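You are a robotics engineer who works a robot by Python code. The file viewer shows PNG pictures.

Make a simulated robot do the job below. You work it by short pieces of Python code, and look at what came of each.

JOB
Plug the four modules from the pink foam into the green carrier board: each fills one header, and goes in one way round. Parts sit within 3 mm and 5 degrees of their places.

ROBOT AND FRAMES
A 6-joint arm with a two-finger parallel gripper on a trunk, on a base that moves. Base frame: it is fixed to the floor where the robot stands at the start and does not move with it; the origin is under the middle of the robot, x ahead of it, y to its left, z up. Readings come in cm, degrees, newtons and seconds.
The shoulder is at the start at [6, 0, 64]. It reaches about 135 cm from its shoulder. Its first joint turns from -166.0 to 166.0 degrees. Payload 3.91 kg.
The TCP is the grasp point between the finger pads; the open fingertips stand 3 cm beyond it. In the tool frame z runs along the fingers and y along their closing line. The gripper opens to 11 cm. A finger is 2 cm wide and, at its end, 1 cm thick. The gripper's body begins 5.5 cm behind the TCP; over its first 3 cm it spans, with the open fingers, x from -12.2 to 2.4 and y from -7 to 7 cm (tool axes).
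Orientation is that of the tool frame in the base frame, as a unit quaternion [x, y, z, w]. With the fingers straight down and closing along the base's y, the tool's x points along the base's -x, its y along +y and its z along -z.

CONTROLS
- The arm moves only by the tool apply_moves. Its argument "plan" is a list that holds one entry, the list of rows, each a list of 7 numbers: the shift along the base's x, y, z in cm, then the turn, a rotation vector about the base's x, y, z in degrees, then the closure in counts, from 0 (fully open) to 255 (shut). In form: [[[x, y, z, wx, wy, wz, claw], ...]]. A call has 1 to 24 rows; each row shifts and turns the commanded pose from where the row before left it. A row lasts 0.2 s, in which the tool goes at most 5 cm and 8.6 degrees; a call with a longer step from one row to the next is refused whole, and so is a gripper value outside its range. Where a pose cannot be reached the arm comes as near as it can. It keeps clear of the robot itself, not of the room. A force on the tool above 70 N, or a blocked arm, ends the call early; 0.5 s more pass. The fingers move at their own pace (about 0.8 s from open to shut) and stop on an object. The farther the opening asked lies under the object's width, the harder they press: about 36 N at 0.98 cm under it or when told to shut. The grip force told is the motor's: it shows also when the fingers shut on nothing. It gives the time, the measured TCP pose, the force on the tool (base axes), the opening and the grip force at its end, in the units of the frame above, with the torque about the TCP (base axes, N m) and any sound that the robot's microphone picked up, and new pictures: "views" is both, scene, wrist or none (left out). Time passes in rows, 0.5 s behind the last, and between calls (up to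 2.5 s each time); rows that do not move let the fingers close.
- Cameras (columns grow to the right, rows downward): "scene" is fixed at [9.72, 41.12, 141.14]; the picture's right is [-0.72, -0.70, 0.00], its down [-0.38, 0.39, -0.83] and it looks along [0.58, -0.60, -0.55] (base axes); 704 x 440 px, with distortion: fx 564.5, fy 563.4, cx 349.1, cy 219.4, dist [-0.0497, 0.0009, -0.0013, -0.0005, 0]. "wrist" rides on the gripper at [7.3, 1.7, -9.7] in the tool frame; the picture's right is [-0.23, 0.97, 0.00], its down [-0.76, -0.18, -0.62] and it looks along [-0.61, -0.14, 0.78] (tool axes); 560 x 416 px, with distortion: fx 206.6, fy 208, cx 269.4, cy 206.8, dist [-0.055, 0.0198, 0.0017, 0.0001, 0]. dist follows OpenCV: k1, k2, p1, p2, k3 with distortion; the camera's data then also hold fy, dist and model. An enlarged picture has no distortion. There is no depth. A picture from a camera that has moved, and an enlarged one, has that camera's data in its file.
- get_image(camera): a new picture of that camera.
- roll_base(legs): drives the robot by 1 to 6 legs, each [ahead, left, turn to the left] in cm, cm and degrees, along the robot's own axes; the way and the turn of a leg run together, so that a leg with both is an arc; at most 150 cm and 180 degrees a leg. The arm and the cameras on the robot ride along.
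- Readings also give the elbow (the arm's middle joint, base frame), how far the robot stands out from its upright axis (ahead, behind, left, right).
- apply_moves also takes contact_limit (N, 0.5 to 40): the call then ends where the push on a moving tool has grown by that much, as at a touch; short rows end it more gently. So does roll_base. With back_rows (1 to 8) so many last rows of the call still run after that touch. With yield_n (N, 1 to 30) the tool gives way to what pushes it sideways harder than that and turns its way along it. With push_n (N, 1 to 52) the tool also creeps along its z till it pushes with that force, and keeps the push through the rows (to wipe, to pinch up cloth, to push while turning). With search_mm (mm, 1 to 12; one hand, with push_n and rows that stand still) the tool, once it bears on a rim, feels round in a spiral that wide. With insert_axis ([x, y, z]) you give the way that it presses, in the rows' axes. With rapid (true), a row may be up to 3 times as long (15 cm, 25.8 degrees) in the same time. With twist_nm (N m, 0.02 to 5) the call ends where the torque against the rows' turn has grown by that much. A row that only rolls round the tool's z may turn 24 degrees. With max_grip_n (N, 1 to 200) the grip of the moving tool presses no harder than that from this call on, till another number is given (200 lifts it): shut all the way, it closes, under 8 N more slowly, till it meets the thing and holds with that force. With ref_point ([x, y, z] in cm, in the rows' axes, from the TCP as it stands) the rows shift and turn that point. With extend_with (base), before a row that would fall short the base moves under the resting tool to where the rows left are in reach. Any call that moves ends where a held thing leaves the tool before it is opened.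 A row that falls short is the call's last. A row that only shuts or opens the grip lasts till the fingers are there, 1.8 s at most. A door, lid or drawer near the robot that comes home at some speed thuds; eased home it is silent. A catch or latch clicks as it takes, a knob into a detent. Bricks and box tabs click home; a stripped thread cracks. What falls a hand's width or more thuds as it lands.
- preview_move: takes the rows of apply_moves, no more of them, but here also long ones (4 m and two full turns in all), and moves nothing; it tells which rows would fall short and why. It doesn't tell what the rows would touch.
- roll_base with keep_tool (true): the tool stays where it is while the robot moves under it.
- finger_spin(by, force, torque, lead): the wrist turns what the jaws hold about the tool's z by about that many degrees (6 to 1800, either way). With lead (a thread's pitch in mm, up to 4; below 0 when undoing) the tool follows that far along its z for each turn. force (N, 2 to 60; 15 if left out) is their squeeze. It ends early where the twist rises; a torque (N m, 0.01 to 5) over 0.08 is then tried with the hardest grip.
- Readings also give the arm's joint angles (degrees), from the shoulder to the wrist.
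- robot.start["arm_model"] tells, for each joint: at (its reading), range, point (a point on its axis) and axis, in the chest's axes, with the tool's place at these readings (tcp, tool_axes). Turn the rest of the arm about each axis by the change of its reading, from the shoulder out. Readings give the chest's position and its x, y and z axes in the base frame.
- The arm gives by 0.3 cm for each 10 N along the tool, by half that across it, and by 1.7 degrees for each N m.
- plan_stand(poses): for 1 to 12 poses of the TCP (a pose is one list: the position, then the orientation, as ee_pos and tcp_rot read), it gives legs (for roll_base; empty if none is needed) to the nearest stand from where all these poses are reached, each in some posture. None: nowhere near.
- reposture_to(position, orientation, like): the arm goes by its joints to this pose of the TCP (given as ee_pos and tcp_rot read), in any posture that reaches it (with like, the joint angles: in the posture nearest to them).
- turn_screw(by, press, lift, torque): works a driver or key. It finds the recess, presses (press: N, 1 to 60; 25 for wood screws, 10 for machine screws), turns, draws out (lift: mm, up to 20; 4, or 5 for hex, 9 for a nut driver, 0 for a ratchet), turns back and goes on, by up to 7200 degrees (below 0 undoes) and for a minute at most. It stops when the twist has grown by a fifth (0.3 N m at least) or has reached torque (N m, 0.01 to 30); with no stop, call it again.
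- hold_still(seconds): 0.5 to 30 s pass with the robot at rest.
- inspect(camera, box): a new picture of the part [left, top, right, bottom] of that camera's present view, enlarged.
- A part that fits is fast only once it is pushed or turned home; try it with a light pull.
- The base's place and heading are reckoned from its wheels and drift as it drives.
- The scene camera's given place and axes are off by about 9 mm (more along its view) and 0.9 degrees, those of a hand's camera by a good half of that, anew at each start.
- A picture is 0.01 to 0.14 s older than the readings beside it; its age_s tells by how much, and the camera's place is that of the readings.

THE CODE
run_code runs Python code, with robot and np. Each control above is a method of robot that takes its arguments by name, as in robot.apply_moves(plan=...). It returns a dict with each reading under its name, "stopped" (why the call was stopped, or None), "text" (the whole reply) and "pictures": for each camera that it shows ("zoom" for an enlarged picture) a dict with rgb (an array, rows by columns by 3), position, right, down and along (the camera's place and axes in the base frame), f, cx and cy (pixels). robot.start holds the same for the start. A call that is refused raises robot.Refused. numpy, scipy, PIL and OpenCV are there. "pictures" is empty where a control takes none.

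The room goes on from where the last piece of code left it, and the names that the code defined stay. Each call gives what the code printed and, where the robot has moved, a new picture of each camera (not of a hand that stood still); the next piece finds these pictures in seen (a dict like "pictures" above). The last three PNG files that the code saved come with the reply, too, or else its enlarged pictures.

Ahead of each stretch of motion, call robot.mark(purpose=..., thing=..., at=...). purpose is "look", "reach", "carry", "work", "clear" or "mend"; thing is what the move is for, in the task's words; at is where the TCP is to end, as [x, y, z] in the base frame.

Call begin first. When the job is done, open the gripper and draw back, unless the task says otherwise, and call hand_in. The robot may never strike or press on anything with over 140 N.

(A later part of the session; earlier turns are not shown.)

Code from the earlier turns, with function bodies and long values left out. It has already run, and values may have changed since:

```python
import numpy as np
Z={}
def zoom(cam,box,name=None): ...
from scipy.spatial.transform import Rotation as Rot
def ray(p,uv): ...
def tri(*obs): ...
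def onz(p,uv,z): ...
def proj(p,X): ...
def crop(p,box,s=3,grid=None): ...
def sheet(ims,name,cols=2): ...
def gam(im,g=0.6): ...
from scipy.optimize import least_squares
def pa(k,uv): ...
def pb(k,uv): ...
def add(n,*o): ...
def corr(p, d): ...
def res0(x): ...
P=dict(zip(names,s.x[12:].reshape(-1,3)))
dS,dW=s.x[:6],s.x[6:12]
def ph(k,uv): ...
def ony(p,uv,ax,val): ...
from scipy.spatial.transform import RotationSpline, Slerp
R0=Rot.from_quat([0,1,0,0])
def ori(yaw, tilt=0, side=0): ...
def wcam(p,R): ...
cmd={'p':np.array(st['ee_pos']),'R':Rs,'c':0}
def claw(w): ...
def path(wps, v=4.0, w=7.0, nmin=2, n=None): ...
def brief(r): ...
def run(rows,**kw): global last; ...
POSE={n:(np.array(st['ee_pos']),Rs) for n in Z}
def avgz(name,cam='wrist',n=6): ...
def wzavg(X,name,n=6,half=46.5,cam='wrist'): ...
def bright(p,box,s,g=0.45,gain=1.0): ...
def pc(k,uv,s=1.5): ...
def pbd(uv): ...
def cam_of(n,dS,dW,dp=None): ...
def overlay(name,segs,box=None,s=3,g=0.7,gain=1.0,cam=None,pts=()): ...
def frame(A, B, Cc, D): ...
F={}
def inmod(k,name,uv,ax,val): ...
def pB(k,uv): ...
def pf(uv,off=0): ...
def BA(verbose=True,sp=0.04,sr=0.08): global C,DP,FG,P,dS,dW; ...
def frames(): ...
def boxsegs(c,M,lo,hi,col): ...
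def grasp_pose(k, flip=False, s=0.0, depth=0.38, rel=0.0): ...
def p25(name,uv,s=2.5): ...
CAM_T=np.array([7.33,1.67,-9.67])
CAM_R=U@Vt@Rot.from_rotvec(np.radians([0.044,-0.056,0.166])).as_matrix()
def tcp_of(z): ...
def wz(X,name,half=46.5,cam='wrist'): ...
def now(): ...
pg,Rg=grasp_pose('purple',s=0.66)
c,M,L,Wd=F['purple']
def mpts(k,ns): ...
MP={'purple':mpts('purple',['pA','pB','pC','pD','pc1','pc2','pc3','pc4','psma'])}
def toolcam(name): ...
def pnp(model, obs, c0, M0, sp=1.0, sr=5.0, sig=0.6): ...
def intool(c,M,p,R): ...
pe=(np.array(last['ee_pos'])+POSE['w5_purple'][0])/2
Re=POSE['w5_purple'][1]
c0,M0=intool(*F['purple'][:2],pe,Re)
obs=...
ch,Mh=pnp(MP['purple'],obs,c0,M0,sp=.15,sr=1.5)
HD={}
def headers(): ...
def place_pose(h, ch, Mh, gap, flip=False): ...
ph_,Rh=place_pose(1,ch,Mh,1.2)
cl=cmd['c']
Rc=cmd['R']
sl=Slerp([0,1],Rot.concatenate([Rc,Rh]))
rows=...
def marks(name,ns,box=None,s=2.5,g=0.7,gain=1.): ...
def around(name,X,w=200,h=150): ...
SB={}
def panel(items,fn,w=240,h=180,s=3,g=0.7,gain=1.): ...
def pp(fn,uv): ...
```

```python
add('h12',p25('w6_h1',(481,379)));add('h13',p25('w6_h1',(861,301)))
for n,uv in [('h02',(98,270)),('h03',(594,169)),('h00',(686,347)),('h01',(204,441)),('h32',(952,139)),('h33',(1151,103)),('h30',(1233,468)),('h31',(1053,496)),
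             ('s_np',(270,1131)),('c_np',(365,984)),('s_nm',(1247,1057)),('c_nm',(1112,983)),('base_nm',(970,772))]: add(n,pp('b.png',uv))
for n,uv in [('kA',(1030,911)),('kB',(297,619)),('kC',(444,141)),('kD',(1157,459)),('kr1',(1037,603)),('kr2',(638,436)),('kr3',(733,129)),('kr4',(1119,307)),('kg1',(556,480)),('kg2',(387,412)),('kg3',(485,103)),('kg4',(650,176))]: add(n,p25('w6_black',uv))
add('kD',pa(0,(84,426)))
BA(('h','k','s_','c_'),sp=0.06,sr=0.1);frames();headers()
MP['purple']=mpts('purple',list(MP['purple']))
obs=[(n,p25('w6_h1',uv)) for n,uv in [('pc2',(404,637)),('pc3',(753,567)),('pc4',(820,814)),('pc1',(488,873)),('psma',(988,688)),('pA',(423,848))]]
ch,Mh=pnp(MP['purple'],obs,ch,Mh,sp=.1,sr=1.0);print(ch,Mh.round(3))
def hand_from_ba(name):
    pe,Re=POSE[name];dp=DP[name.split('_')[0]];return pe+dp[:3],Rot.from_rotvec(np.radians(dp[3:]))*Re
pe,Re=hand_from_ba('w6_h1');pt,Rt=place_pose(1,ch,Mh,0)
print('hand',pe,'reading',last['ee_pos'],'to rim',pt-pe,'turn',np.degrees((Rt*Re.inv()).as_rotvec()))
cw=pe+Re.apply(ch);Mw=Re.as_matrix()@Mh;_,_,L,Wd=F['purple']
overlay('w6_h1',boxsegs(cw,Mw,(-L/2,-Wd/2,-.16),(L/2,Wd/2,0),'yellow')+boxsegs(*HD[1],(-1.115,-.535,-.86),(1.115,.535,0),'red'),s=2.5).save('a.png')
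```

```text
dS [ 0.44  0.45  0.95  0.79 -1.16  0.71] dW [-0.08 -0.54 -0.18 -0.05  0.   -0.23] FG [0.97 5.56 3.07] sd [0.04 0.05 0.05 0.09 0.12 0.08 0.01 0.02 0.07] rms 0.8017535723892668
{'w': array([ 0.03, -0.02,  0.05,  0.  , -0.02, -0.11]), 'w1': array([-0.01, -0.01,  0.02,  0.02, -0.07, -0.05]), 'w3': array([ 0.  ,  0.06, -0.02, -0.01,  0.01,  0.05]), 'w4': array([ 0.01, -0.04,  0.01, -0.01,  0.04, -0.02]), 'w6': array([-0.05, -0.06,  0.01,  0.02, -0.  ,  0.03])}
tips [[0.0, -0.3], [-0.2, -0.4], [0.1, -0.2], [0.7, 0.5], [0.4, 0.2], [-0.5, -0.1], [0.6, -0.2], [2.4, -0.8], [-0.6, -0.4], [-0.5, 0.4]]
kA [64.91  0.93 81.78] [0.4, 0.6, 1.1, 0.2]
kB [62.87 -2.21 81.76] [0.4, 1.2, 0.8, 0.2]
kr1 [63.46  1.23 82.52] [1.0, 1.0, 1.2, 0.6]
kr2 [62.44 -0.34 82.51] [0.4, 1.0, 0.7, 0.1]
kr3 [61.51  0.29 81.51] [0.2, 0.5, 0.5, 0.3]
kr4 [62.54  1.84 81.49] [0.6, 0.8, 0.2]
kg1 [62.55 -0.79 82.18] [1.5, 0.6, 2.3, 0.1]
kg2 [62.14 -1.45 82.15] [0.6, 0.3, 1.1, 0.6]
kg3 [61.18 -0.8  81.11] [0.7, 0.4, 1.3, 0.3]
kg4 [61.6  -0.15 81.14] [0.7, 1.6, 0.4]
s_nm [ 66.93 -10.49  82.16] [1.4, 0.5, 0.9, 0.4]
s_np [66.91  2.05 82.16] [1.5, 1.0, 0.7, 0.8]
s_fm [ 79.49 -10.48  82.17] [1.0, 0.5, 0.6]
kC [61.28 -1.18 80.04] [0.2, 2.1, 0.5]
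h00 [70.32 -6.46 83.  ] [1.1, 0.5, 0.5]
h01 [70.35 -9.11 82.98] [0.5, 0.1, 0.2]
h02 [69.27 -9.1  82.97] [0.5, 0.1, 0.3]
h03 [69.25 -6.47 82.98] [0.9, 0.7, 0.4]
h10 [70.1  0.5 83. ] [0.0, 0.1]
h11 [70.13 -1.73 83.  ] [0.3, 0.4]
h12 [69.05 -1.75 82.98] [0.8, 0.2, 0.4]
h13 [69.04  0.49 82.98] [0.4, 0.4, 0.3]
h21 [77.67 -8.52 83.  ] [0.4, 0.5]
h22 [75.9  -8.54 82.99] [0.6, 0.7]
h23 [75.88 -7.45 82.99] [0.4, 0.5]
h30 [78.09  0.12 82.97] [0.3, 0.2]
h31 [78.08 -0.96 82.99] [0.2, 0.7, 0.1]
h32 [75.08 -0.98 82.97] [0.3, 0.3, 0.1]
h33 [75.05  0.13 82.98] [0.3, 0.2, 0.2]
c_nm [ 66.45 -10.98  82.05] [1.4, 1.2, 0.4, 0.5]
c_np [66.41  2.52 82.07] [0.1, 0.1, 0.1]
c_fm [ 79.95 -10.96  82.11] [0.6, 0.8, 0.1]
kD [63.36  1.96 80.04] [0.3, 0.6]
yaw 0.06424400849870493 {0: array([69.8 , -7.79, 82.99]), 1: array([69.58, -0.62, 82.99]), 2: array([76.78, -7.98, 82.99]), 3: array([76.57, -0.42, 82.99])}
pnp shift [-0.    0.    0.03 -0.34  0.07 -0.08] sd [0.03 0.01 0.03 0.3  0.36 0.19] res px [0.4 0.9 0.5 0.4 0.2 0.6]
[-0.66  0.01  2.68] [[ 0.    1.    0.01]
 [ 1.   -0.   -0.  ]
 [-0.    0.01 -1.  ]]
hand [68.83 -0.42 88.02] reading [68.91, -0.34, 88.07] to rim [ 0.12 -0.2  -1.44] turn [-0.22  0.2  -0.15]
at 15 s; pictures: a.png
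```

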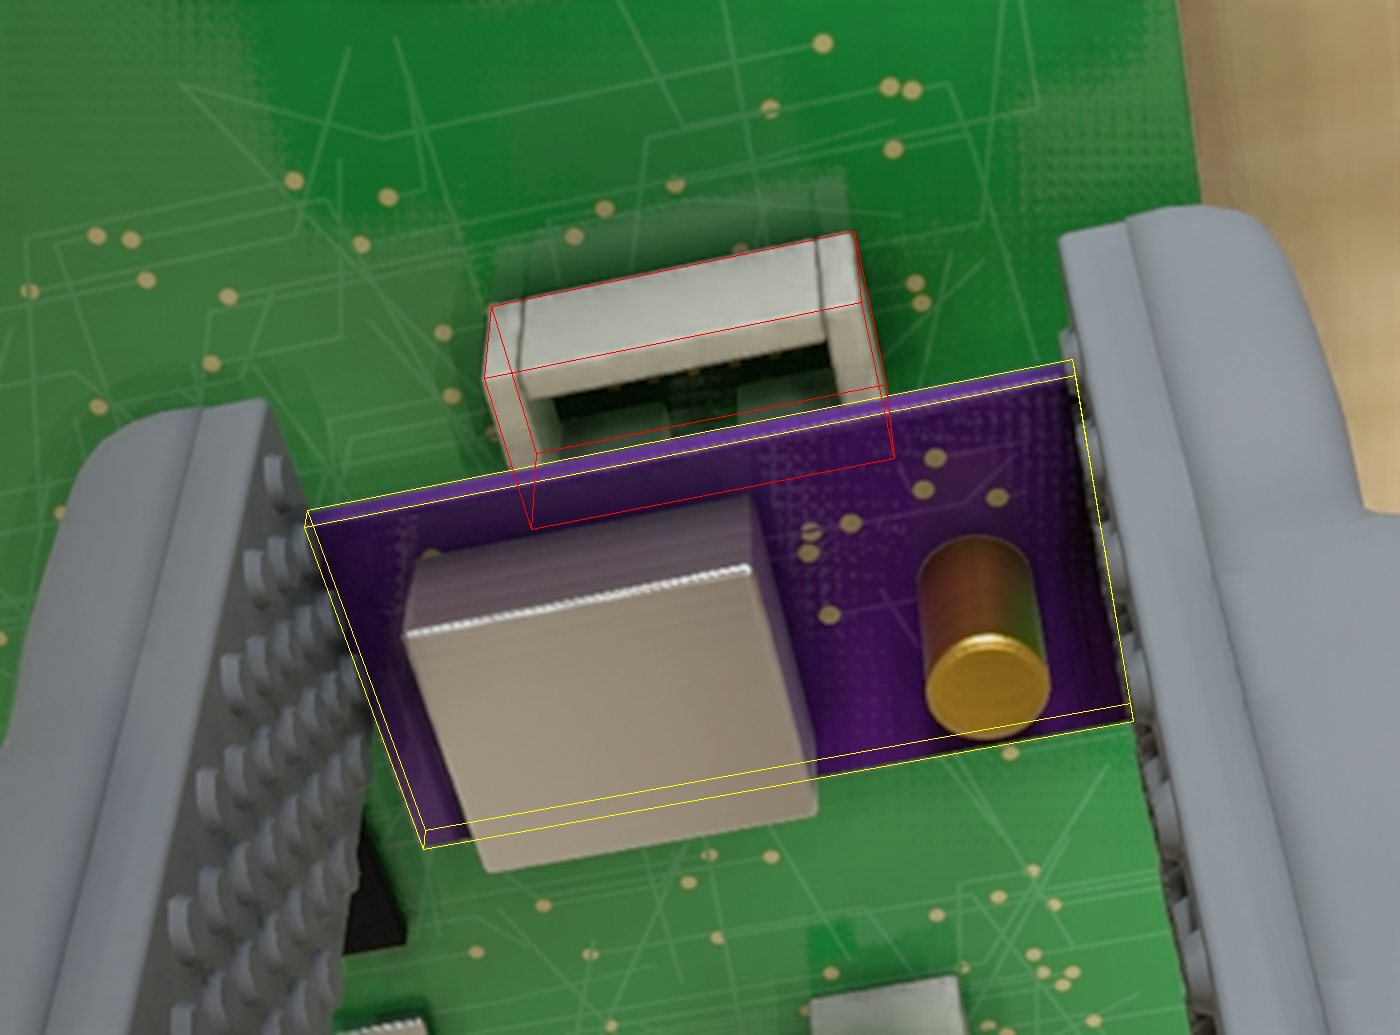

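```python
cl=cmd['c'];p_hover=pe.copy();p_rim=pt.copy()
rows=[[0.08,-0.13,-0.5,-0.1,0.1,-0.08,cl],[0.04,-0.07,-0.5,-0.1,0.1,-0.07,cl]]+[[0,0,-0.2,0,0,0,cl]]*6
r=run(rows,contact_limit=6,views='wrist');print(r['text'][:400])
print('rel rim',np.array(r['ee_pos'])-p_rim,now()[0]-p_rim)
```

```text
{'stopped': "stopped in row 8: the force on the tool changed by as much as was asked; the commanded pose now lies on the row's line, as far along as the tool got", 't': 17.2, 'ee_pos': [68.84, -0.53, 86.38], 'tcp_rot': [-0.001, 1.0, 0.0, -0.01], 'force': [-3.0, -0.1, -1.7], 'wrist_torque': [0.02, 0.17, 0.0], 'gripper_width': 3.88, 'finger_force': 36.3, 'joint angles': [0.6, 5.5, 0.0, 105.6, -0.1, 69.8, -0.6]} []
cmd [68.84 -0.53 86.38] err [0. 0. 0.] [0. 0. 0.]
t: 17.2
ee_pos: [68.84, -0.53, 86.38]
tcp_rot: [-0.001, 1.0, 0.0, -0.01]
force: [-3.0, -0.1, -1.7]
wrist_torque: [0.02, 0.17, 0.0]
gripper_width: 3.88
finger_force: 36.3
joint angles: [0.6, 5.5, 0.0, 105.6, -0.1, 69.8, -0.6]
elbow: [16.58, -0.1, 122.43]
joints allow a turn about the tool's z of: [170.0, -170.0]
robot x, y, heading: [0.11, 0.06, 0.0]
stands out: [81.5, 30.5, 30.5, 30.5]
chest posit
rel rim [-0.11  0.1  -0.2 ] [ 0.07 -0.08 -0.2 ]
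at 17 s; pictures: scene, wrist
```

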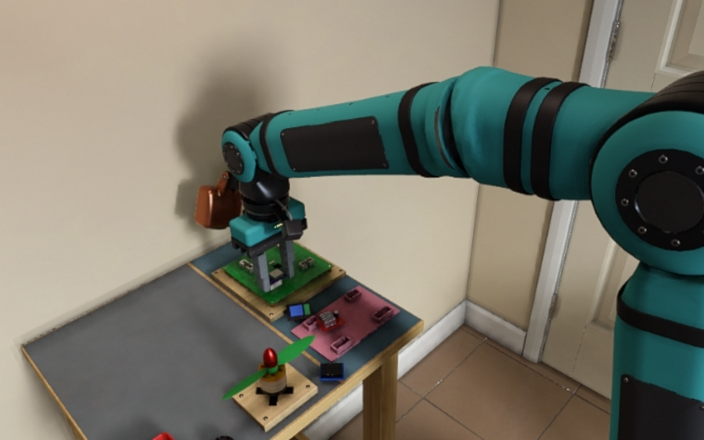

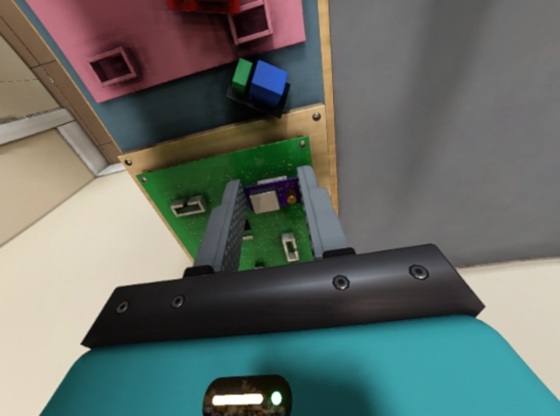

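```python
wzavg(HD[1][0]+[0.3,0,0.5],'w7_h1',n=2,half=50);wzavg(HD[0][0],'w7_h0',n=1);wzavg(HD[3][0],'w7_h3',n=1);wzavg(P['s_np'],'w7_snp',n=1);wzavg(P['s_nm'],'w7_snm',n=1)
marks('w7_h1',['h12','h13']).save('a.png')
panel([('w7_h0',HD[0][0],['h00','h01','h02','h03']),('w7_h3',HD[3][0],['h30','h31','h32','h33']),('w7_snp',(P['s_np']+[-0.3,0.3,-.2]),['s_np','c_np']),('w7_snm',(P['s_nm']+P['base_nm'])/2,['s_nm','c_nm','base_nm'])],'b.png',h=200)
wzavg(HD[1][0],'s7_h1',n=3,half=58,cam='scene');overlay('s7_h1',[],(252,130,452,290),5).save('c.png')
```

```text
at 17 s; pictures: a.png, b.png, c.png
```

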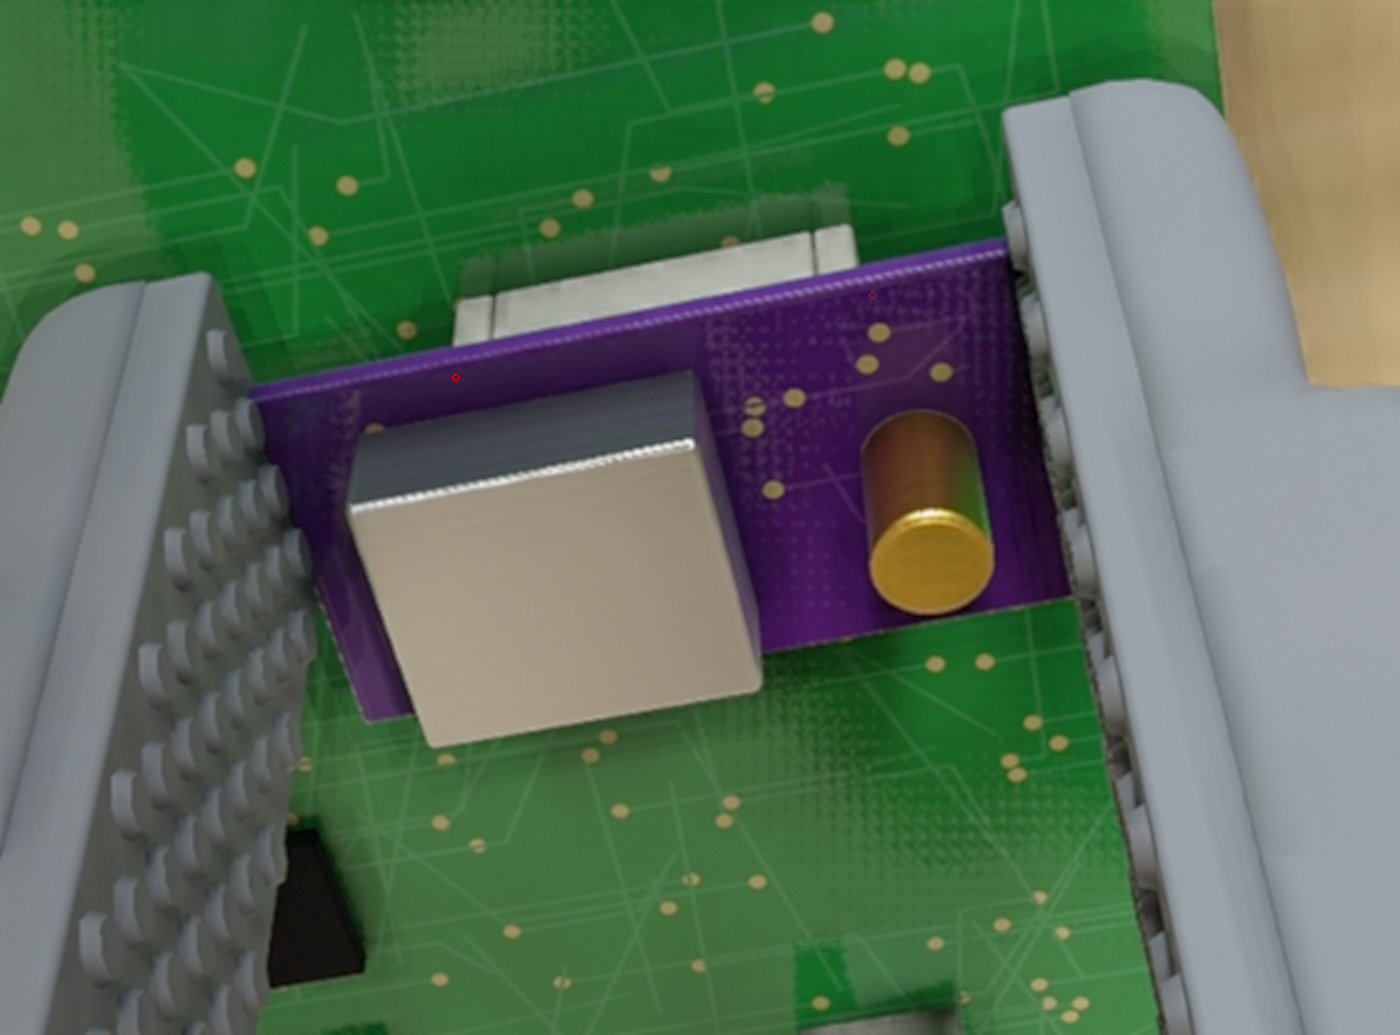

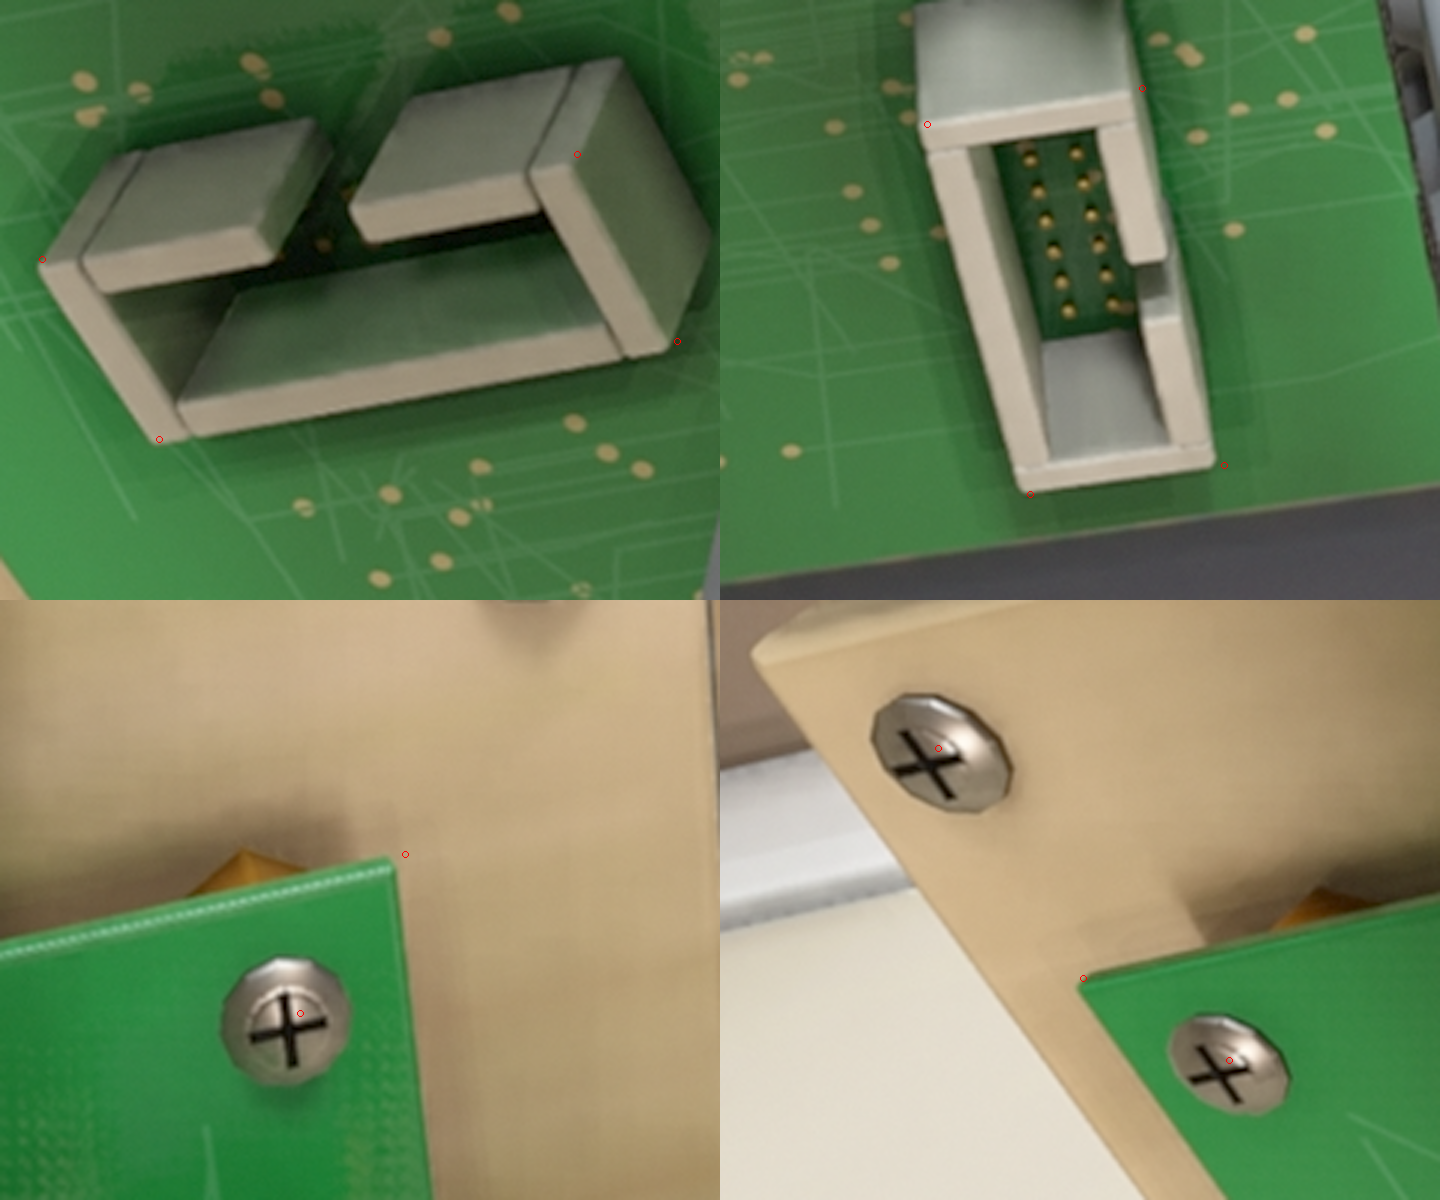

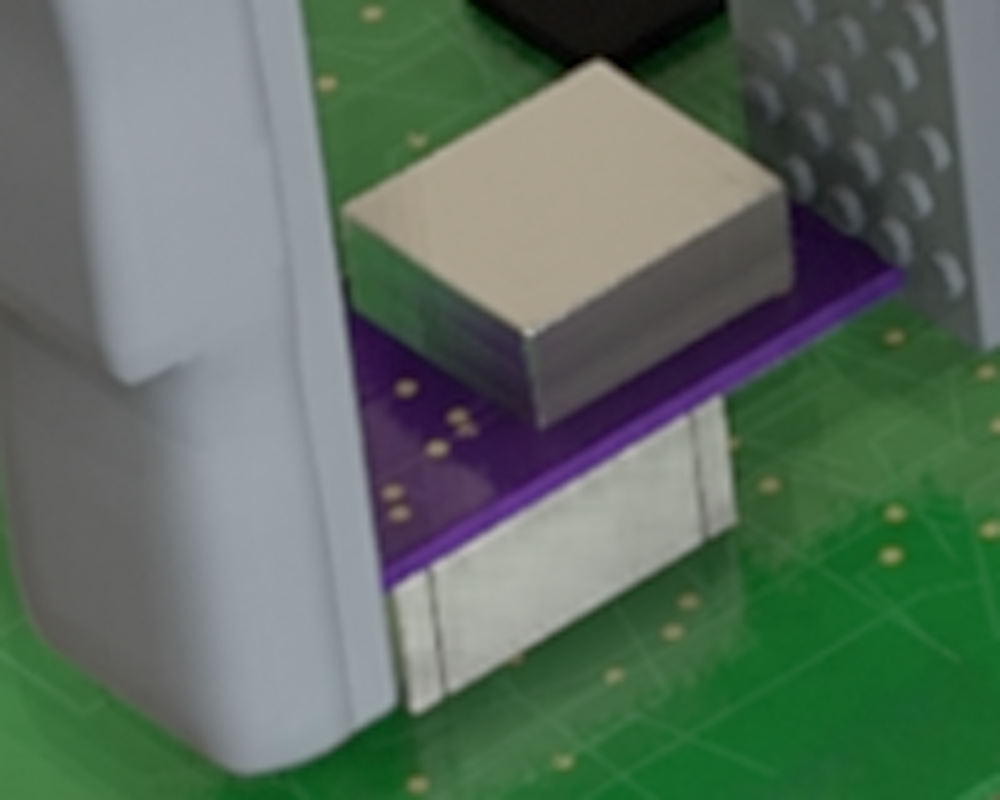

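```python
for n,uv in [('h02',(36,265)),('h03',(568,159)),('h00',(669,349)),('h01',(152,447)),('h32',(921,131)),('h33',(1133,93)),('h30',(1217,465)),('h31',(1023,495)),
             ('s_np',(288,1026)),('c_np',(395,865)),('s_nm',(1222,1070)),('c_nm',(1078,989)),('base_nm',(930,762))]: add(n,pp('b.png',uv))
BA(('h1',),sp=0.06,sr=0.1);frames();headers()
obs=[(n,p25('w7_h1',uv)) for n,uv in [('pc2',(347,512)),('pc3',(697,441)),('pc4',(764,689)),('pc1',(431,748)),('psma',(931,563)),('pA',(366,723))]]
ch2,Mh2=pnp(MP['purple'],obs,ch,Mh,sp=.1,sr=1.0)
def status(name,h,ch,Mh,flip=False):
    pe,Re=hand_from_ba(name);cw=pe+Re.apply(ch);Mw=Re.as_matrix()@Mh;c,M=HD[h];M=M@np.diag([-1,-1,1.]) if flip else M
    print('hand',pe,'plug end - header top',cw-0.9*Mw[:,2]-c,'tilt',np.degrees(Rot.from_matrix(Mw@M.T).as_rotvec()))
status('w7_h1',1,ch2,Mh2)
```

```text
dS [ 0.41  0.42  0.97  0.78 -1.13  0.7 ] dW [-0.08 -0.53 -0.19 -0.06 -0.01 -0.21] FG [0.97 5.56 3.06] sd [0.03 0.05 0.05 0.08 0.11 0.07 0.01 0.02 0.06] rms 0.790863443966134
{'w': array([ 0.03, -0.02,  0.05, -0.  , -0.01, -0.1 ]), 'w1': array([-0.01, -0.01,  0.02,  0.01, -0.07, -0.06]), 'w3': array([ 0.01,  0.05, -0.03, -0.01,  0.01,  0.05]), 'w4': array([ 0.02, -0.04,  0.01, -0.01,  0.04, -0.02]), 'w6': array([-0.05, -0.08,  0.01,  0.01,  0.04,  0.03]), 'w7': array([-0.03,  0.03, -0.  ,  0.03, -0.07, -0.02])}
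tips [[-0.0, -0.3], [-0.2, -0.5], [0.1, -0.1], [0.7, 0.6], [0.4, 0.2], [-0.4, -0.1], [0.7, -0.2], [2.3, -0.7], [-0.7, -0.4], [-0.4, 0.5]]
h10 [70.1   0.49 83.01] [0.1, 0.1]
h11 [70.13 -1.75 83.01] [0.3, 0.4]
h12 [69.05 -1.77 83.  ] [0.7, 0.2, 0.4]
h13 [69.05  0.48 82.99] [0.3, 0.4, 0.3]
yaw 0.053687703124881955 {0: array([69.79, -7.8 , 83.  ]), 1: array([69.58, -0.64, 83.  ]), 2: array([76.78, -8.  , 83.  ]), 3: array([76.57, -0.44, 83.  ])}
pnp shift [-0.   -0.   -0.01  0.   -0.03  0.04] sd [0.03 0.01 0.03 0.3  0.36 0.19] res px [0.4 1.2 0.6 0.4 0.4 0.6]
hand [68.99 -0.67 86.37] plug end - header top [ 0.   -0.03 -0.21] tilt [-0.02  0.55  0.06]
at 17 s; pictures: none, as the robot has not moved
```

```python
robot.mark(purpose='work',thing='purple module',at=[float(v) for v in p_rim+[0,0,-0.74]])
rows=[[-0.03,0,-0.15,0,-0.15,0,cl]]*2+[[0,0,-0.15,0,0,0,cl]]*8
r=run(rows,contact_limit=25,views='wrist');print(r['text'][:300])
print('rel rim',np.array(r['ee_pos'])-p_rim,now()[0]-p_rim)
wzavg(HD[1][0]+[0.3,0,0.5],'w8_h1',n=2,half=50);wzavg(HD[0][0],'w8_h0',n=1);wzavg(HD[3][0],'w8_h3',n=1);wzavg(P['s_np'],'w8_snp',n=1);wzavg(P['s_nm'],'w8_snm',n=1)
marks('w8_h1',['h12','h13']).save('a.png')
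panel([('w8_h0',HD[0][0],['h00','h01','h02','h03']),('w8_h3',HD[3][0],['h30','h31','h32','h33']),('w8_snp',(P['s_np']+[-0.3,0.3,-.2]),['s_np','c_np']),('w8_snm',(P['s_nm']+P['base_nm'])/2,['s_nm','c_nm','base_nm'])],'b.png',h=200)
wzavg(HD[1][0],'s8_h1',n=3,half=58,cam='scene');overlay('s8_h1',[],(252,130,452,290),5).save('c.png')
```

```text
{'stopped': None, 't': 19.6, 'ee_pos': [68.86, -0.67, 85.93], 'tcp_rot': [-0.001, 1.0, -0.001, -0.001], 'force': [-0.1, 0.3, 18.2], 'wrist_torque': [0.02, -0.11, 0.01], 'gripper_width': 3.88, 'finger_force': 35.8, 'joint angles': [0.6, 5.4, 0.0, 106.4, -0.1, 68.2, -0.6]} ['heard: snap']
cmd [68.78 -0.53 84.88] err [ 0.08 -0.14  1.05] [-0.11 -0.73  0.  ]
t: 19.6
ee_pos: [68.86, -0.67, 85.93]
tcp_rot: [-0.001, 1.0, -0.001, -0.001]
force: [-0.1, 0.3, 18.2]
wrist_torque: [0.02, -0.11, 0.01]
gripper_width: 3.88
finger_force: 35.8
joint angles: [0.6, 5.4, 0.0, 106.4, -0.1, 68.2, -0.6]
elbow: [16.21, 0.08, 122.83]
joints allow a turn about the tool's z of
rel rim [-0.09 -0.04 -0.65] [ 0.11  0.04 -0.84]
at 20 s; pictures: scene, wrist, a.png, b.png, c.png
```

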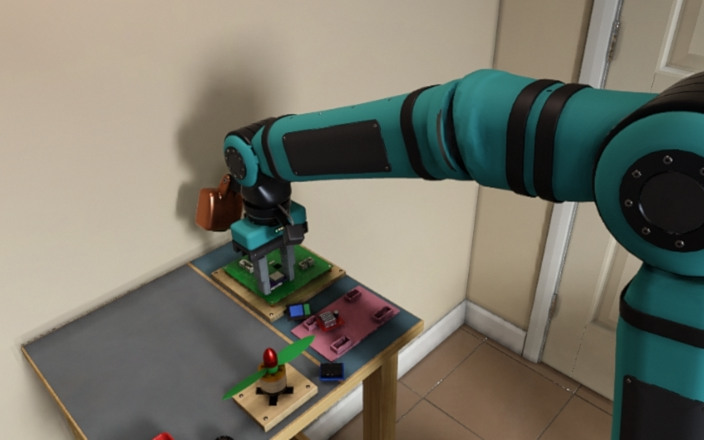

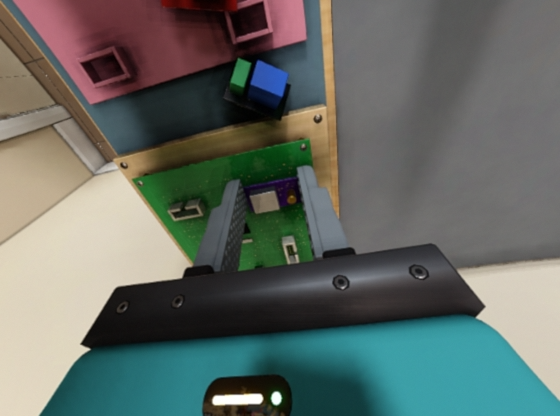

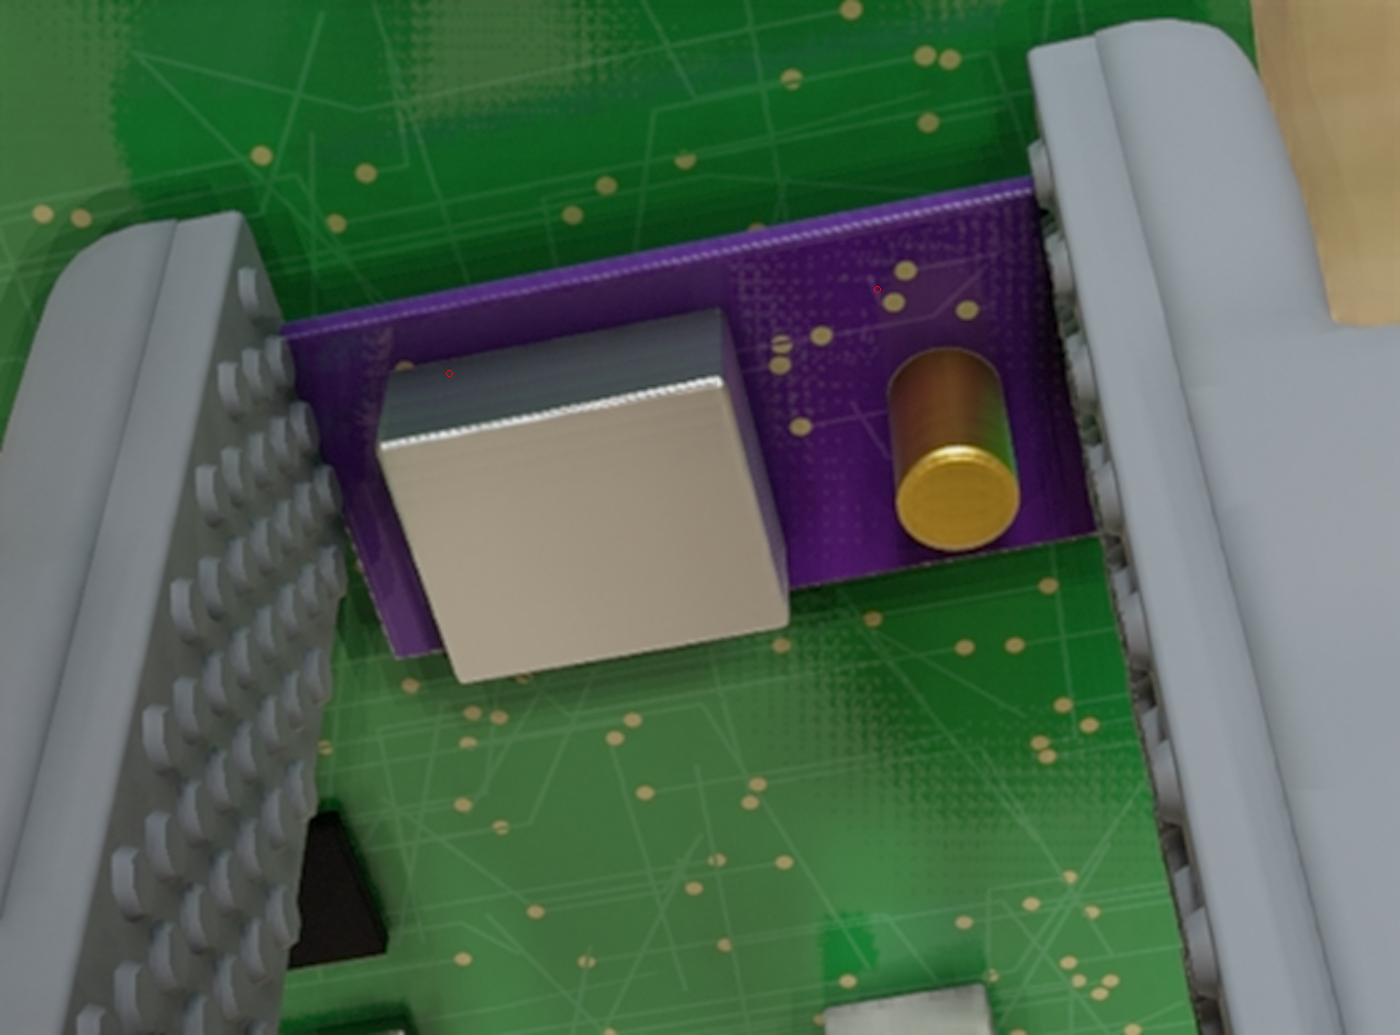

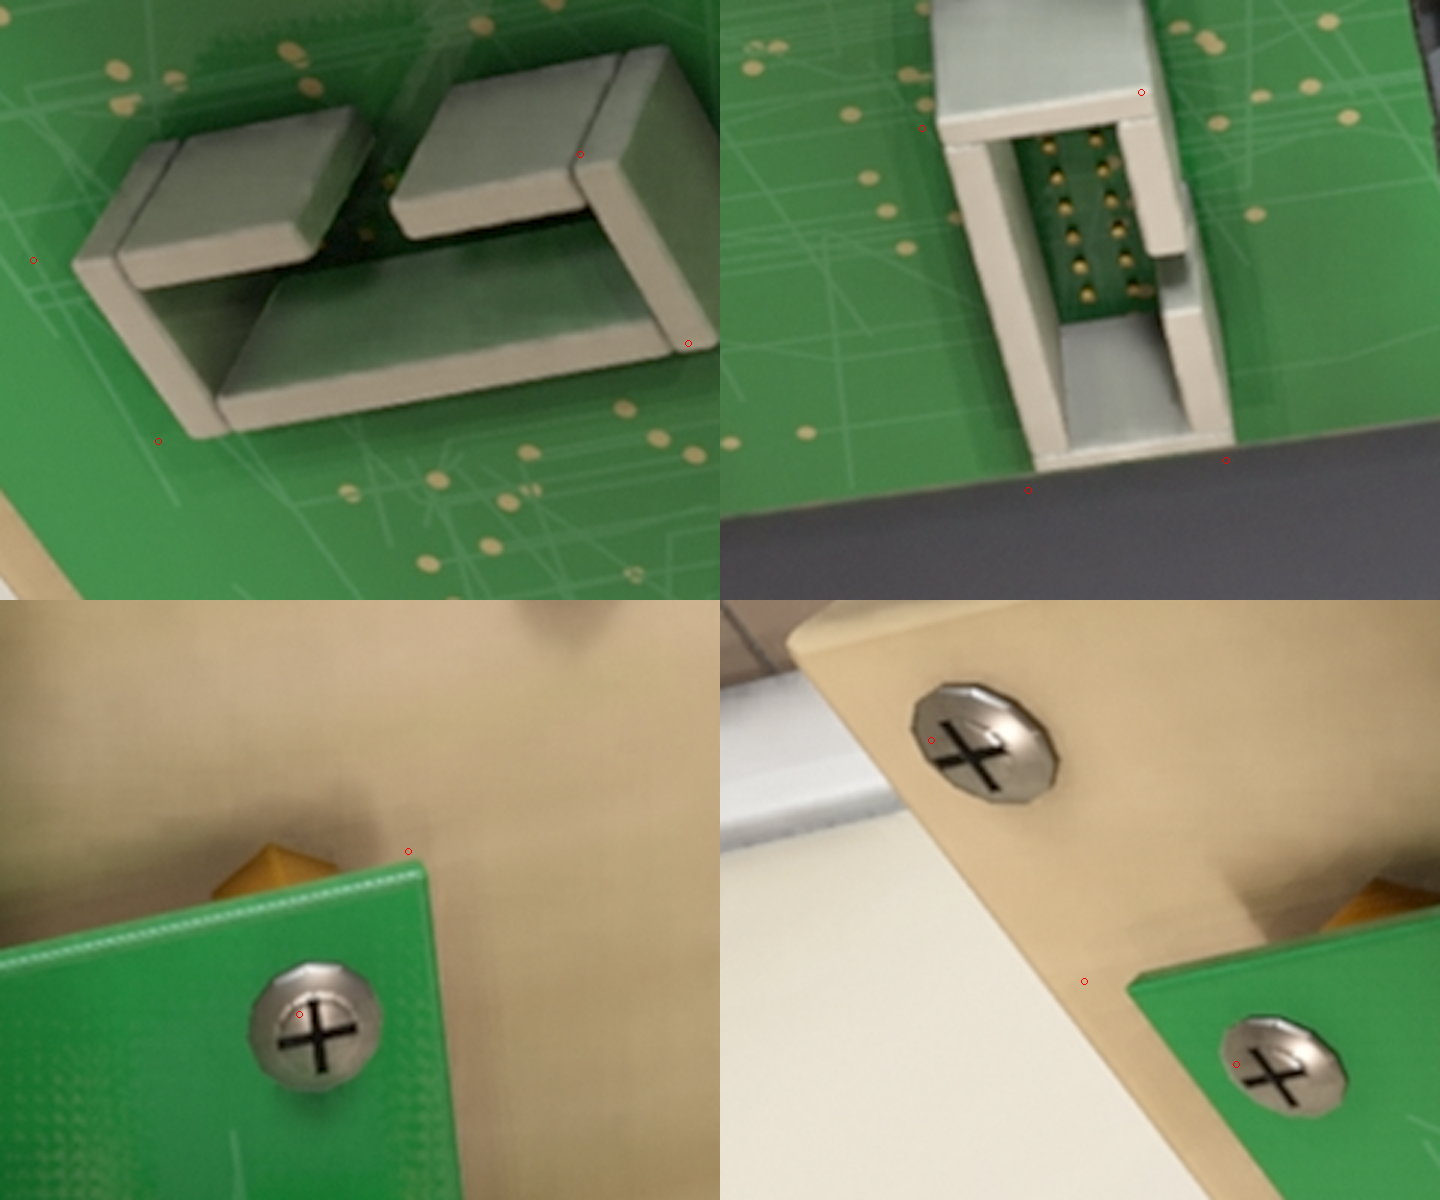

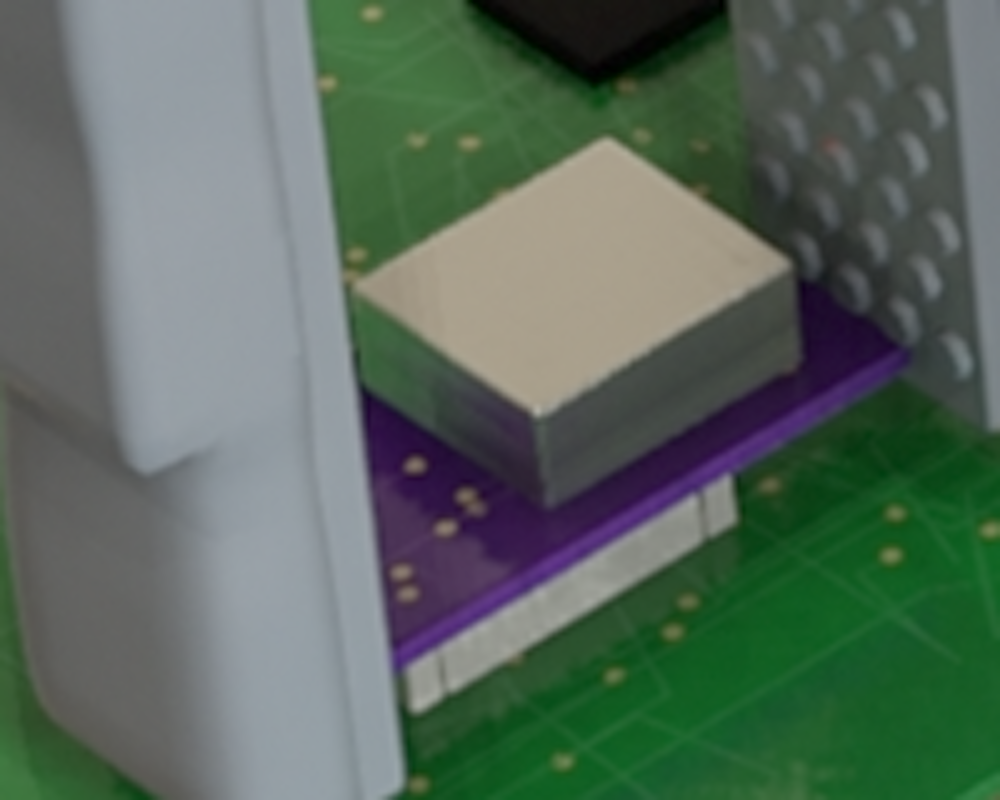

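```python
for n,uv in [('h02',(72,264)),('h03',(617,159)),('h01',(195,443)),('h32',(937,123)),('h33',(1152,86)),
             ('s_np',(317,1031)),('c_np',(427,868)),('s_nm',(1277,1073)),('c_nm',(1127,990)),('base_nm',(975,754))]: add(n,pp('b.png',uv))
BA(False,sp=0.07,sr=0.1);frames();headers()
obs=[(n,p25('w8_h1',uv)) for n,uv in [('pc2',(378,448)),('pc3',(725,378)),('pc4',(791,624)),('pc1',(460,684)),('psma',(958,499)),('pA',(396,660))]]
ch2,Mh2=pnp(MP['purple'],obs,ch,Mh,sp=.1,sr=1.0);status('w8_h1',1,ch2,Mh2)
r=run([[0,0,0.4,0,0,0,cl]]*3+[[0,0,0,0,0,0,cl]]*2);print(r['text'][:420])
```

```text
dS [ 0.4   0.45  0.93  0.79 -1.13  0.71] dW [-0.09 -0.54 -0.2  -0.07  0.01 -0.2 ] FG [0.97 5.56 3.07] sd [0.03 0.05 0.05 0.08 0.11 0.07 0.01 0.02 0.06] rms 0.7858919425058868
{'w': array([ 0.04, -0.03,  0.05, -0.01,  0.01, -0.11]), 'w1': array([ 0.01, -0.  ,  0.01,  0.  , -0.07, -0.07]), 'w3': array([ 0.01,  0.06, -0.04, -0.01,  0.01,  0.05]), 'w4': array([ 0.02, -0.04, -0.01, -0.01,  0.04, -0.02]), 'w6': array([-0.02, -0.07, -0.01, -0.01,  0.07,  0.02]), 'w7': array([-0.01,  0.04, -0.02,  0.  , -0.04, -0.03]), 'w8': array([-0.11, -0.06,  0.1 ,  0.06, -0.09,  0.02])}
tips [[-0.0, -0.3], [-0.2, -0.4], [0.2, -0.0], [0.9, 0.7], [0.4, 0.3], [-0.4, 0.1], [0.7, -0.1], [2.3, -0.9], [-0.7, -0.4], [-0.3, 0.4]]
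yaw 0.05884203603137358 {0: array([69.81, -7.8 , 82.97]), 1: array([69.6 , -0.63, 82.97]), 2: array([76.79, -8.  , 82.97]), 3: array([76.59, -0.43, 82.97])}
pnp shift [ 0.01 -0.   -0.01  0.17 -0.33  0.12] sd [0.03 0.01 0.03 0.3  0.35 0.19] res px [0.5 1.  0.2 0.5 0.3 0.4]
hand [68.94 -0.64 85.84] plug end - header top [-0.   -0.01 -0.71] tilt [-0.22 -0.74 -0.06]
{'stopped': None, 't': 20.7, 'ee_pos': [68.89, -0.67, 85.94], 'tcp_rot': [0.0, 1.0, -0.001, -0.007], 'force': [-1.1, -1.9, -6.5], 'wrist_torque': [-0.07, 0.08, -0.01], 'gripper_width': 3.88, 'finger_force': 36.0, 'joint angles': [0.5, 5.5, 0.0, 106.2, -0.2, 68.9, -0.5]} []
cmd [68.78 -0.53 86.08] err [ 0.11 -0.14 -0.14] [-0.12 -0.04 -0.11]
t: 20.7
ee_pos: [68.89, -0.67, 85.94]
tcp_rot: [0.0, 1.0, -0.001, -0.007]
force: [-1.1, -1.9, -6.5]
mean force: [-1.56, -1.73, -5.42]
wrist_torque: [-0.07, 0.08, -0.01]
gripper_width: 3.88
finger_force: 36.0
joint angles: [0.5, 5.5, 0.0, 106.2, -0.2, 68.9, -0.5]
elbow: [16.21, 0.08, 122.83]
joints allow a turn about the tool's z of: [170.0, -170.0]
robot x, y, heading: [0.11, 0.06, 0.0]
stands out: [81.4, 30.5, 30.5,
at 21 s; pictures: scene, wrist
```

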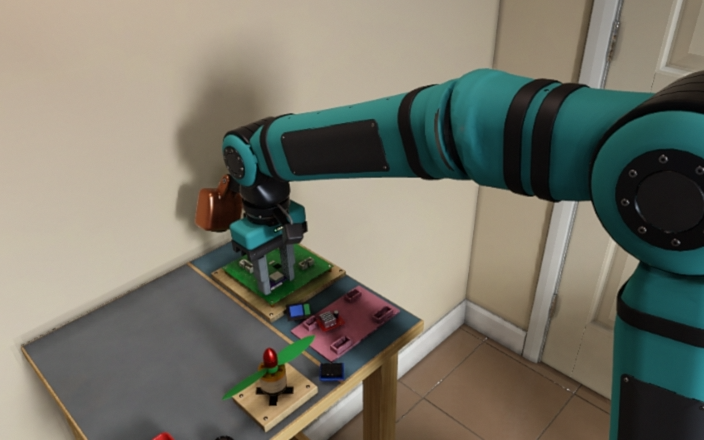

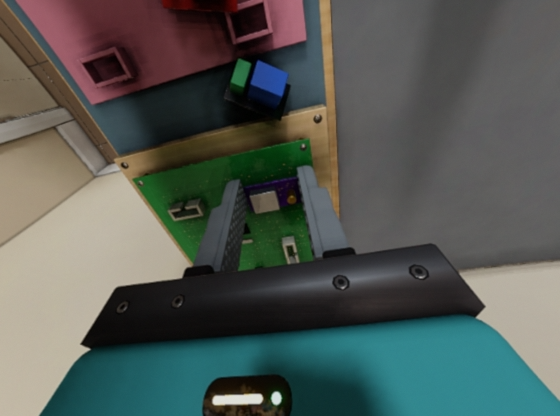

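```python
cmd['p']=np.array([68.99,-0.61,86.1]);cmd['R']=Rot.from_quat(last['tcp_rot'])
pg,Rg=grasp_pose('red',flip=True,s=-0.58,depth=0.4);print(pg,(Rg*R0.inv()).as_euler('ZYX',degrees=True))
ppre=pg+Rg.apply([0,0,-2.4]);co=claw(4.8)
robot.mark(purpose='clear',thing='purple module',at=[68.99,-0.61,88.2])
rel=[[0,0,-0.15,0,0,0,co],[0,0,0,0,0,0,co]]
p0=cmd['p'].copy();R_=cmd['R'];cmd['c']=co
r=run(rel+[[0,0,0.5,0,0,0,co],[-0.1,0,0.9,0,0,0,co],[-0.4,0,0.8,0,0,0,co]])
robot.mark(purpose='reach',thing='red module',at=[float(v) for v in pg])
sl=Slerp([0,1],Rot.concatenate([cmd['R'],Rg]))
r=run(path([((cmd['p']+ppre)/2+[0,0,1.0],sl(.5),co),(ppre,Rg,claw(4.6))],v=2.5),views='both')
wzavg(F['red'][0],'w9_red',n=2,half=52)
marks('w9_red',['rA','rB','rC','rD','rcap']).save('a.png')
wzavg(HD[1][0],'s9_h1',n=2,half=58,cam='scene');overlay('s9_h1',[],(252,130,452,290),5).save('c.png')
```

```text
[56.76 -1.51 83.88] [-15.61  -3.91   0.65]
{'stopped': None, 't': 22.2, 'ee_pos': [68.38, -0.5, 88.09], 'tcp_rot': [0.0, 1.0, 0.001, -0.004], 'force': [0.5, -0.2, 0.3], 'wrist_torque': [0.01, 0.01, 0.01], 'gripper_width': 4.78, 'finger_force': 0.0, 'joint angles': [0.6, 4.3, 0.0, 105.1, 0.2, 70.8, -0.7]} []
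cmd [68.49 -0.61 88.15] err [-0.11  0.11 -0.06] [ 0.23 -0.34 -0.  ]
{'stopped': None, 't': 24.1, 'ee_pos': [56.61, -1.61, 86.29], 'tcp_rot': [0.137, 0.99, 0.001, 0.038], 'force': [-0.8, 0.8, 0.4], 'wrist_torque': [0.02, 0.02, 0.01], 'gripper_width': 4.69, 'finger_force': 0.1, 'joint angles': [1.7, -7.8, 0.0, 120.0, -0.4, 63.4, 14.4]} []
cmd [56.59 -1.49 86.27] err [ 0.02 -0.12  0.02] [-0.05 -0.39 -0.17]
at 24 s; pictures: scene, wrist, a.png, c.png
```

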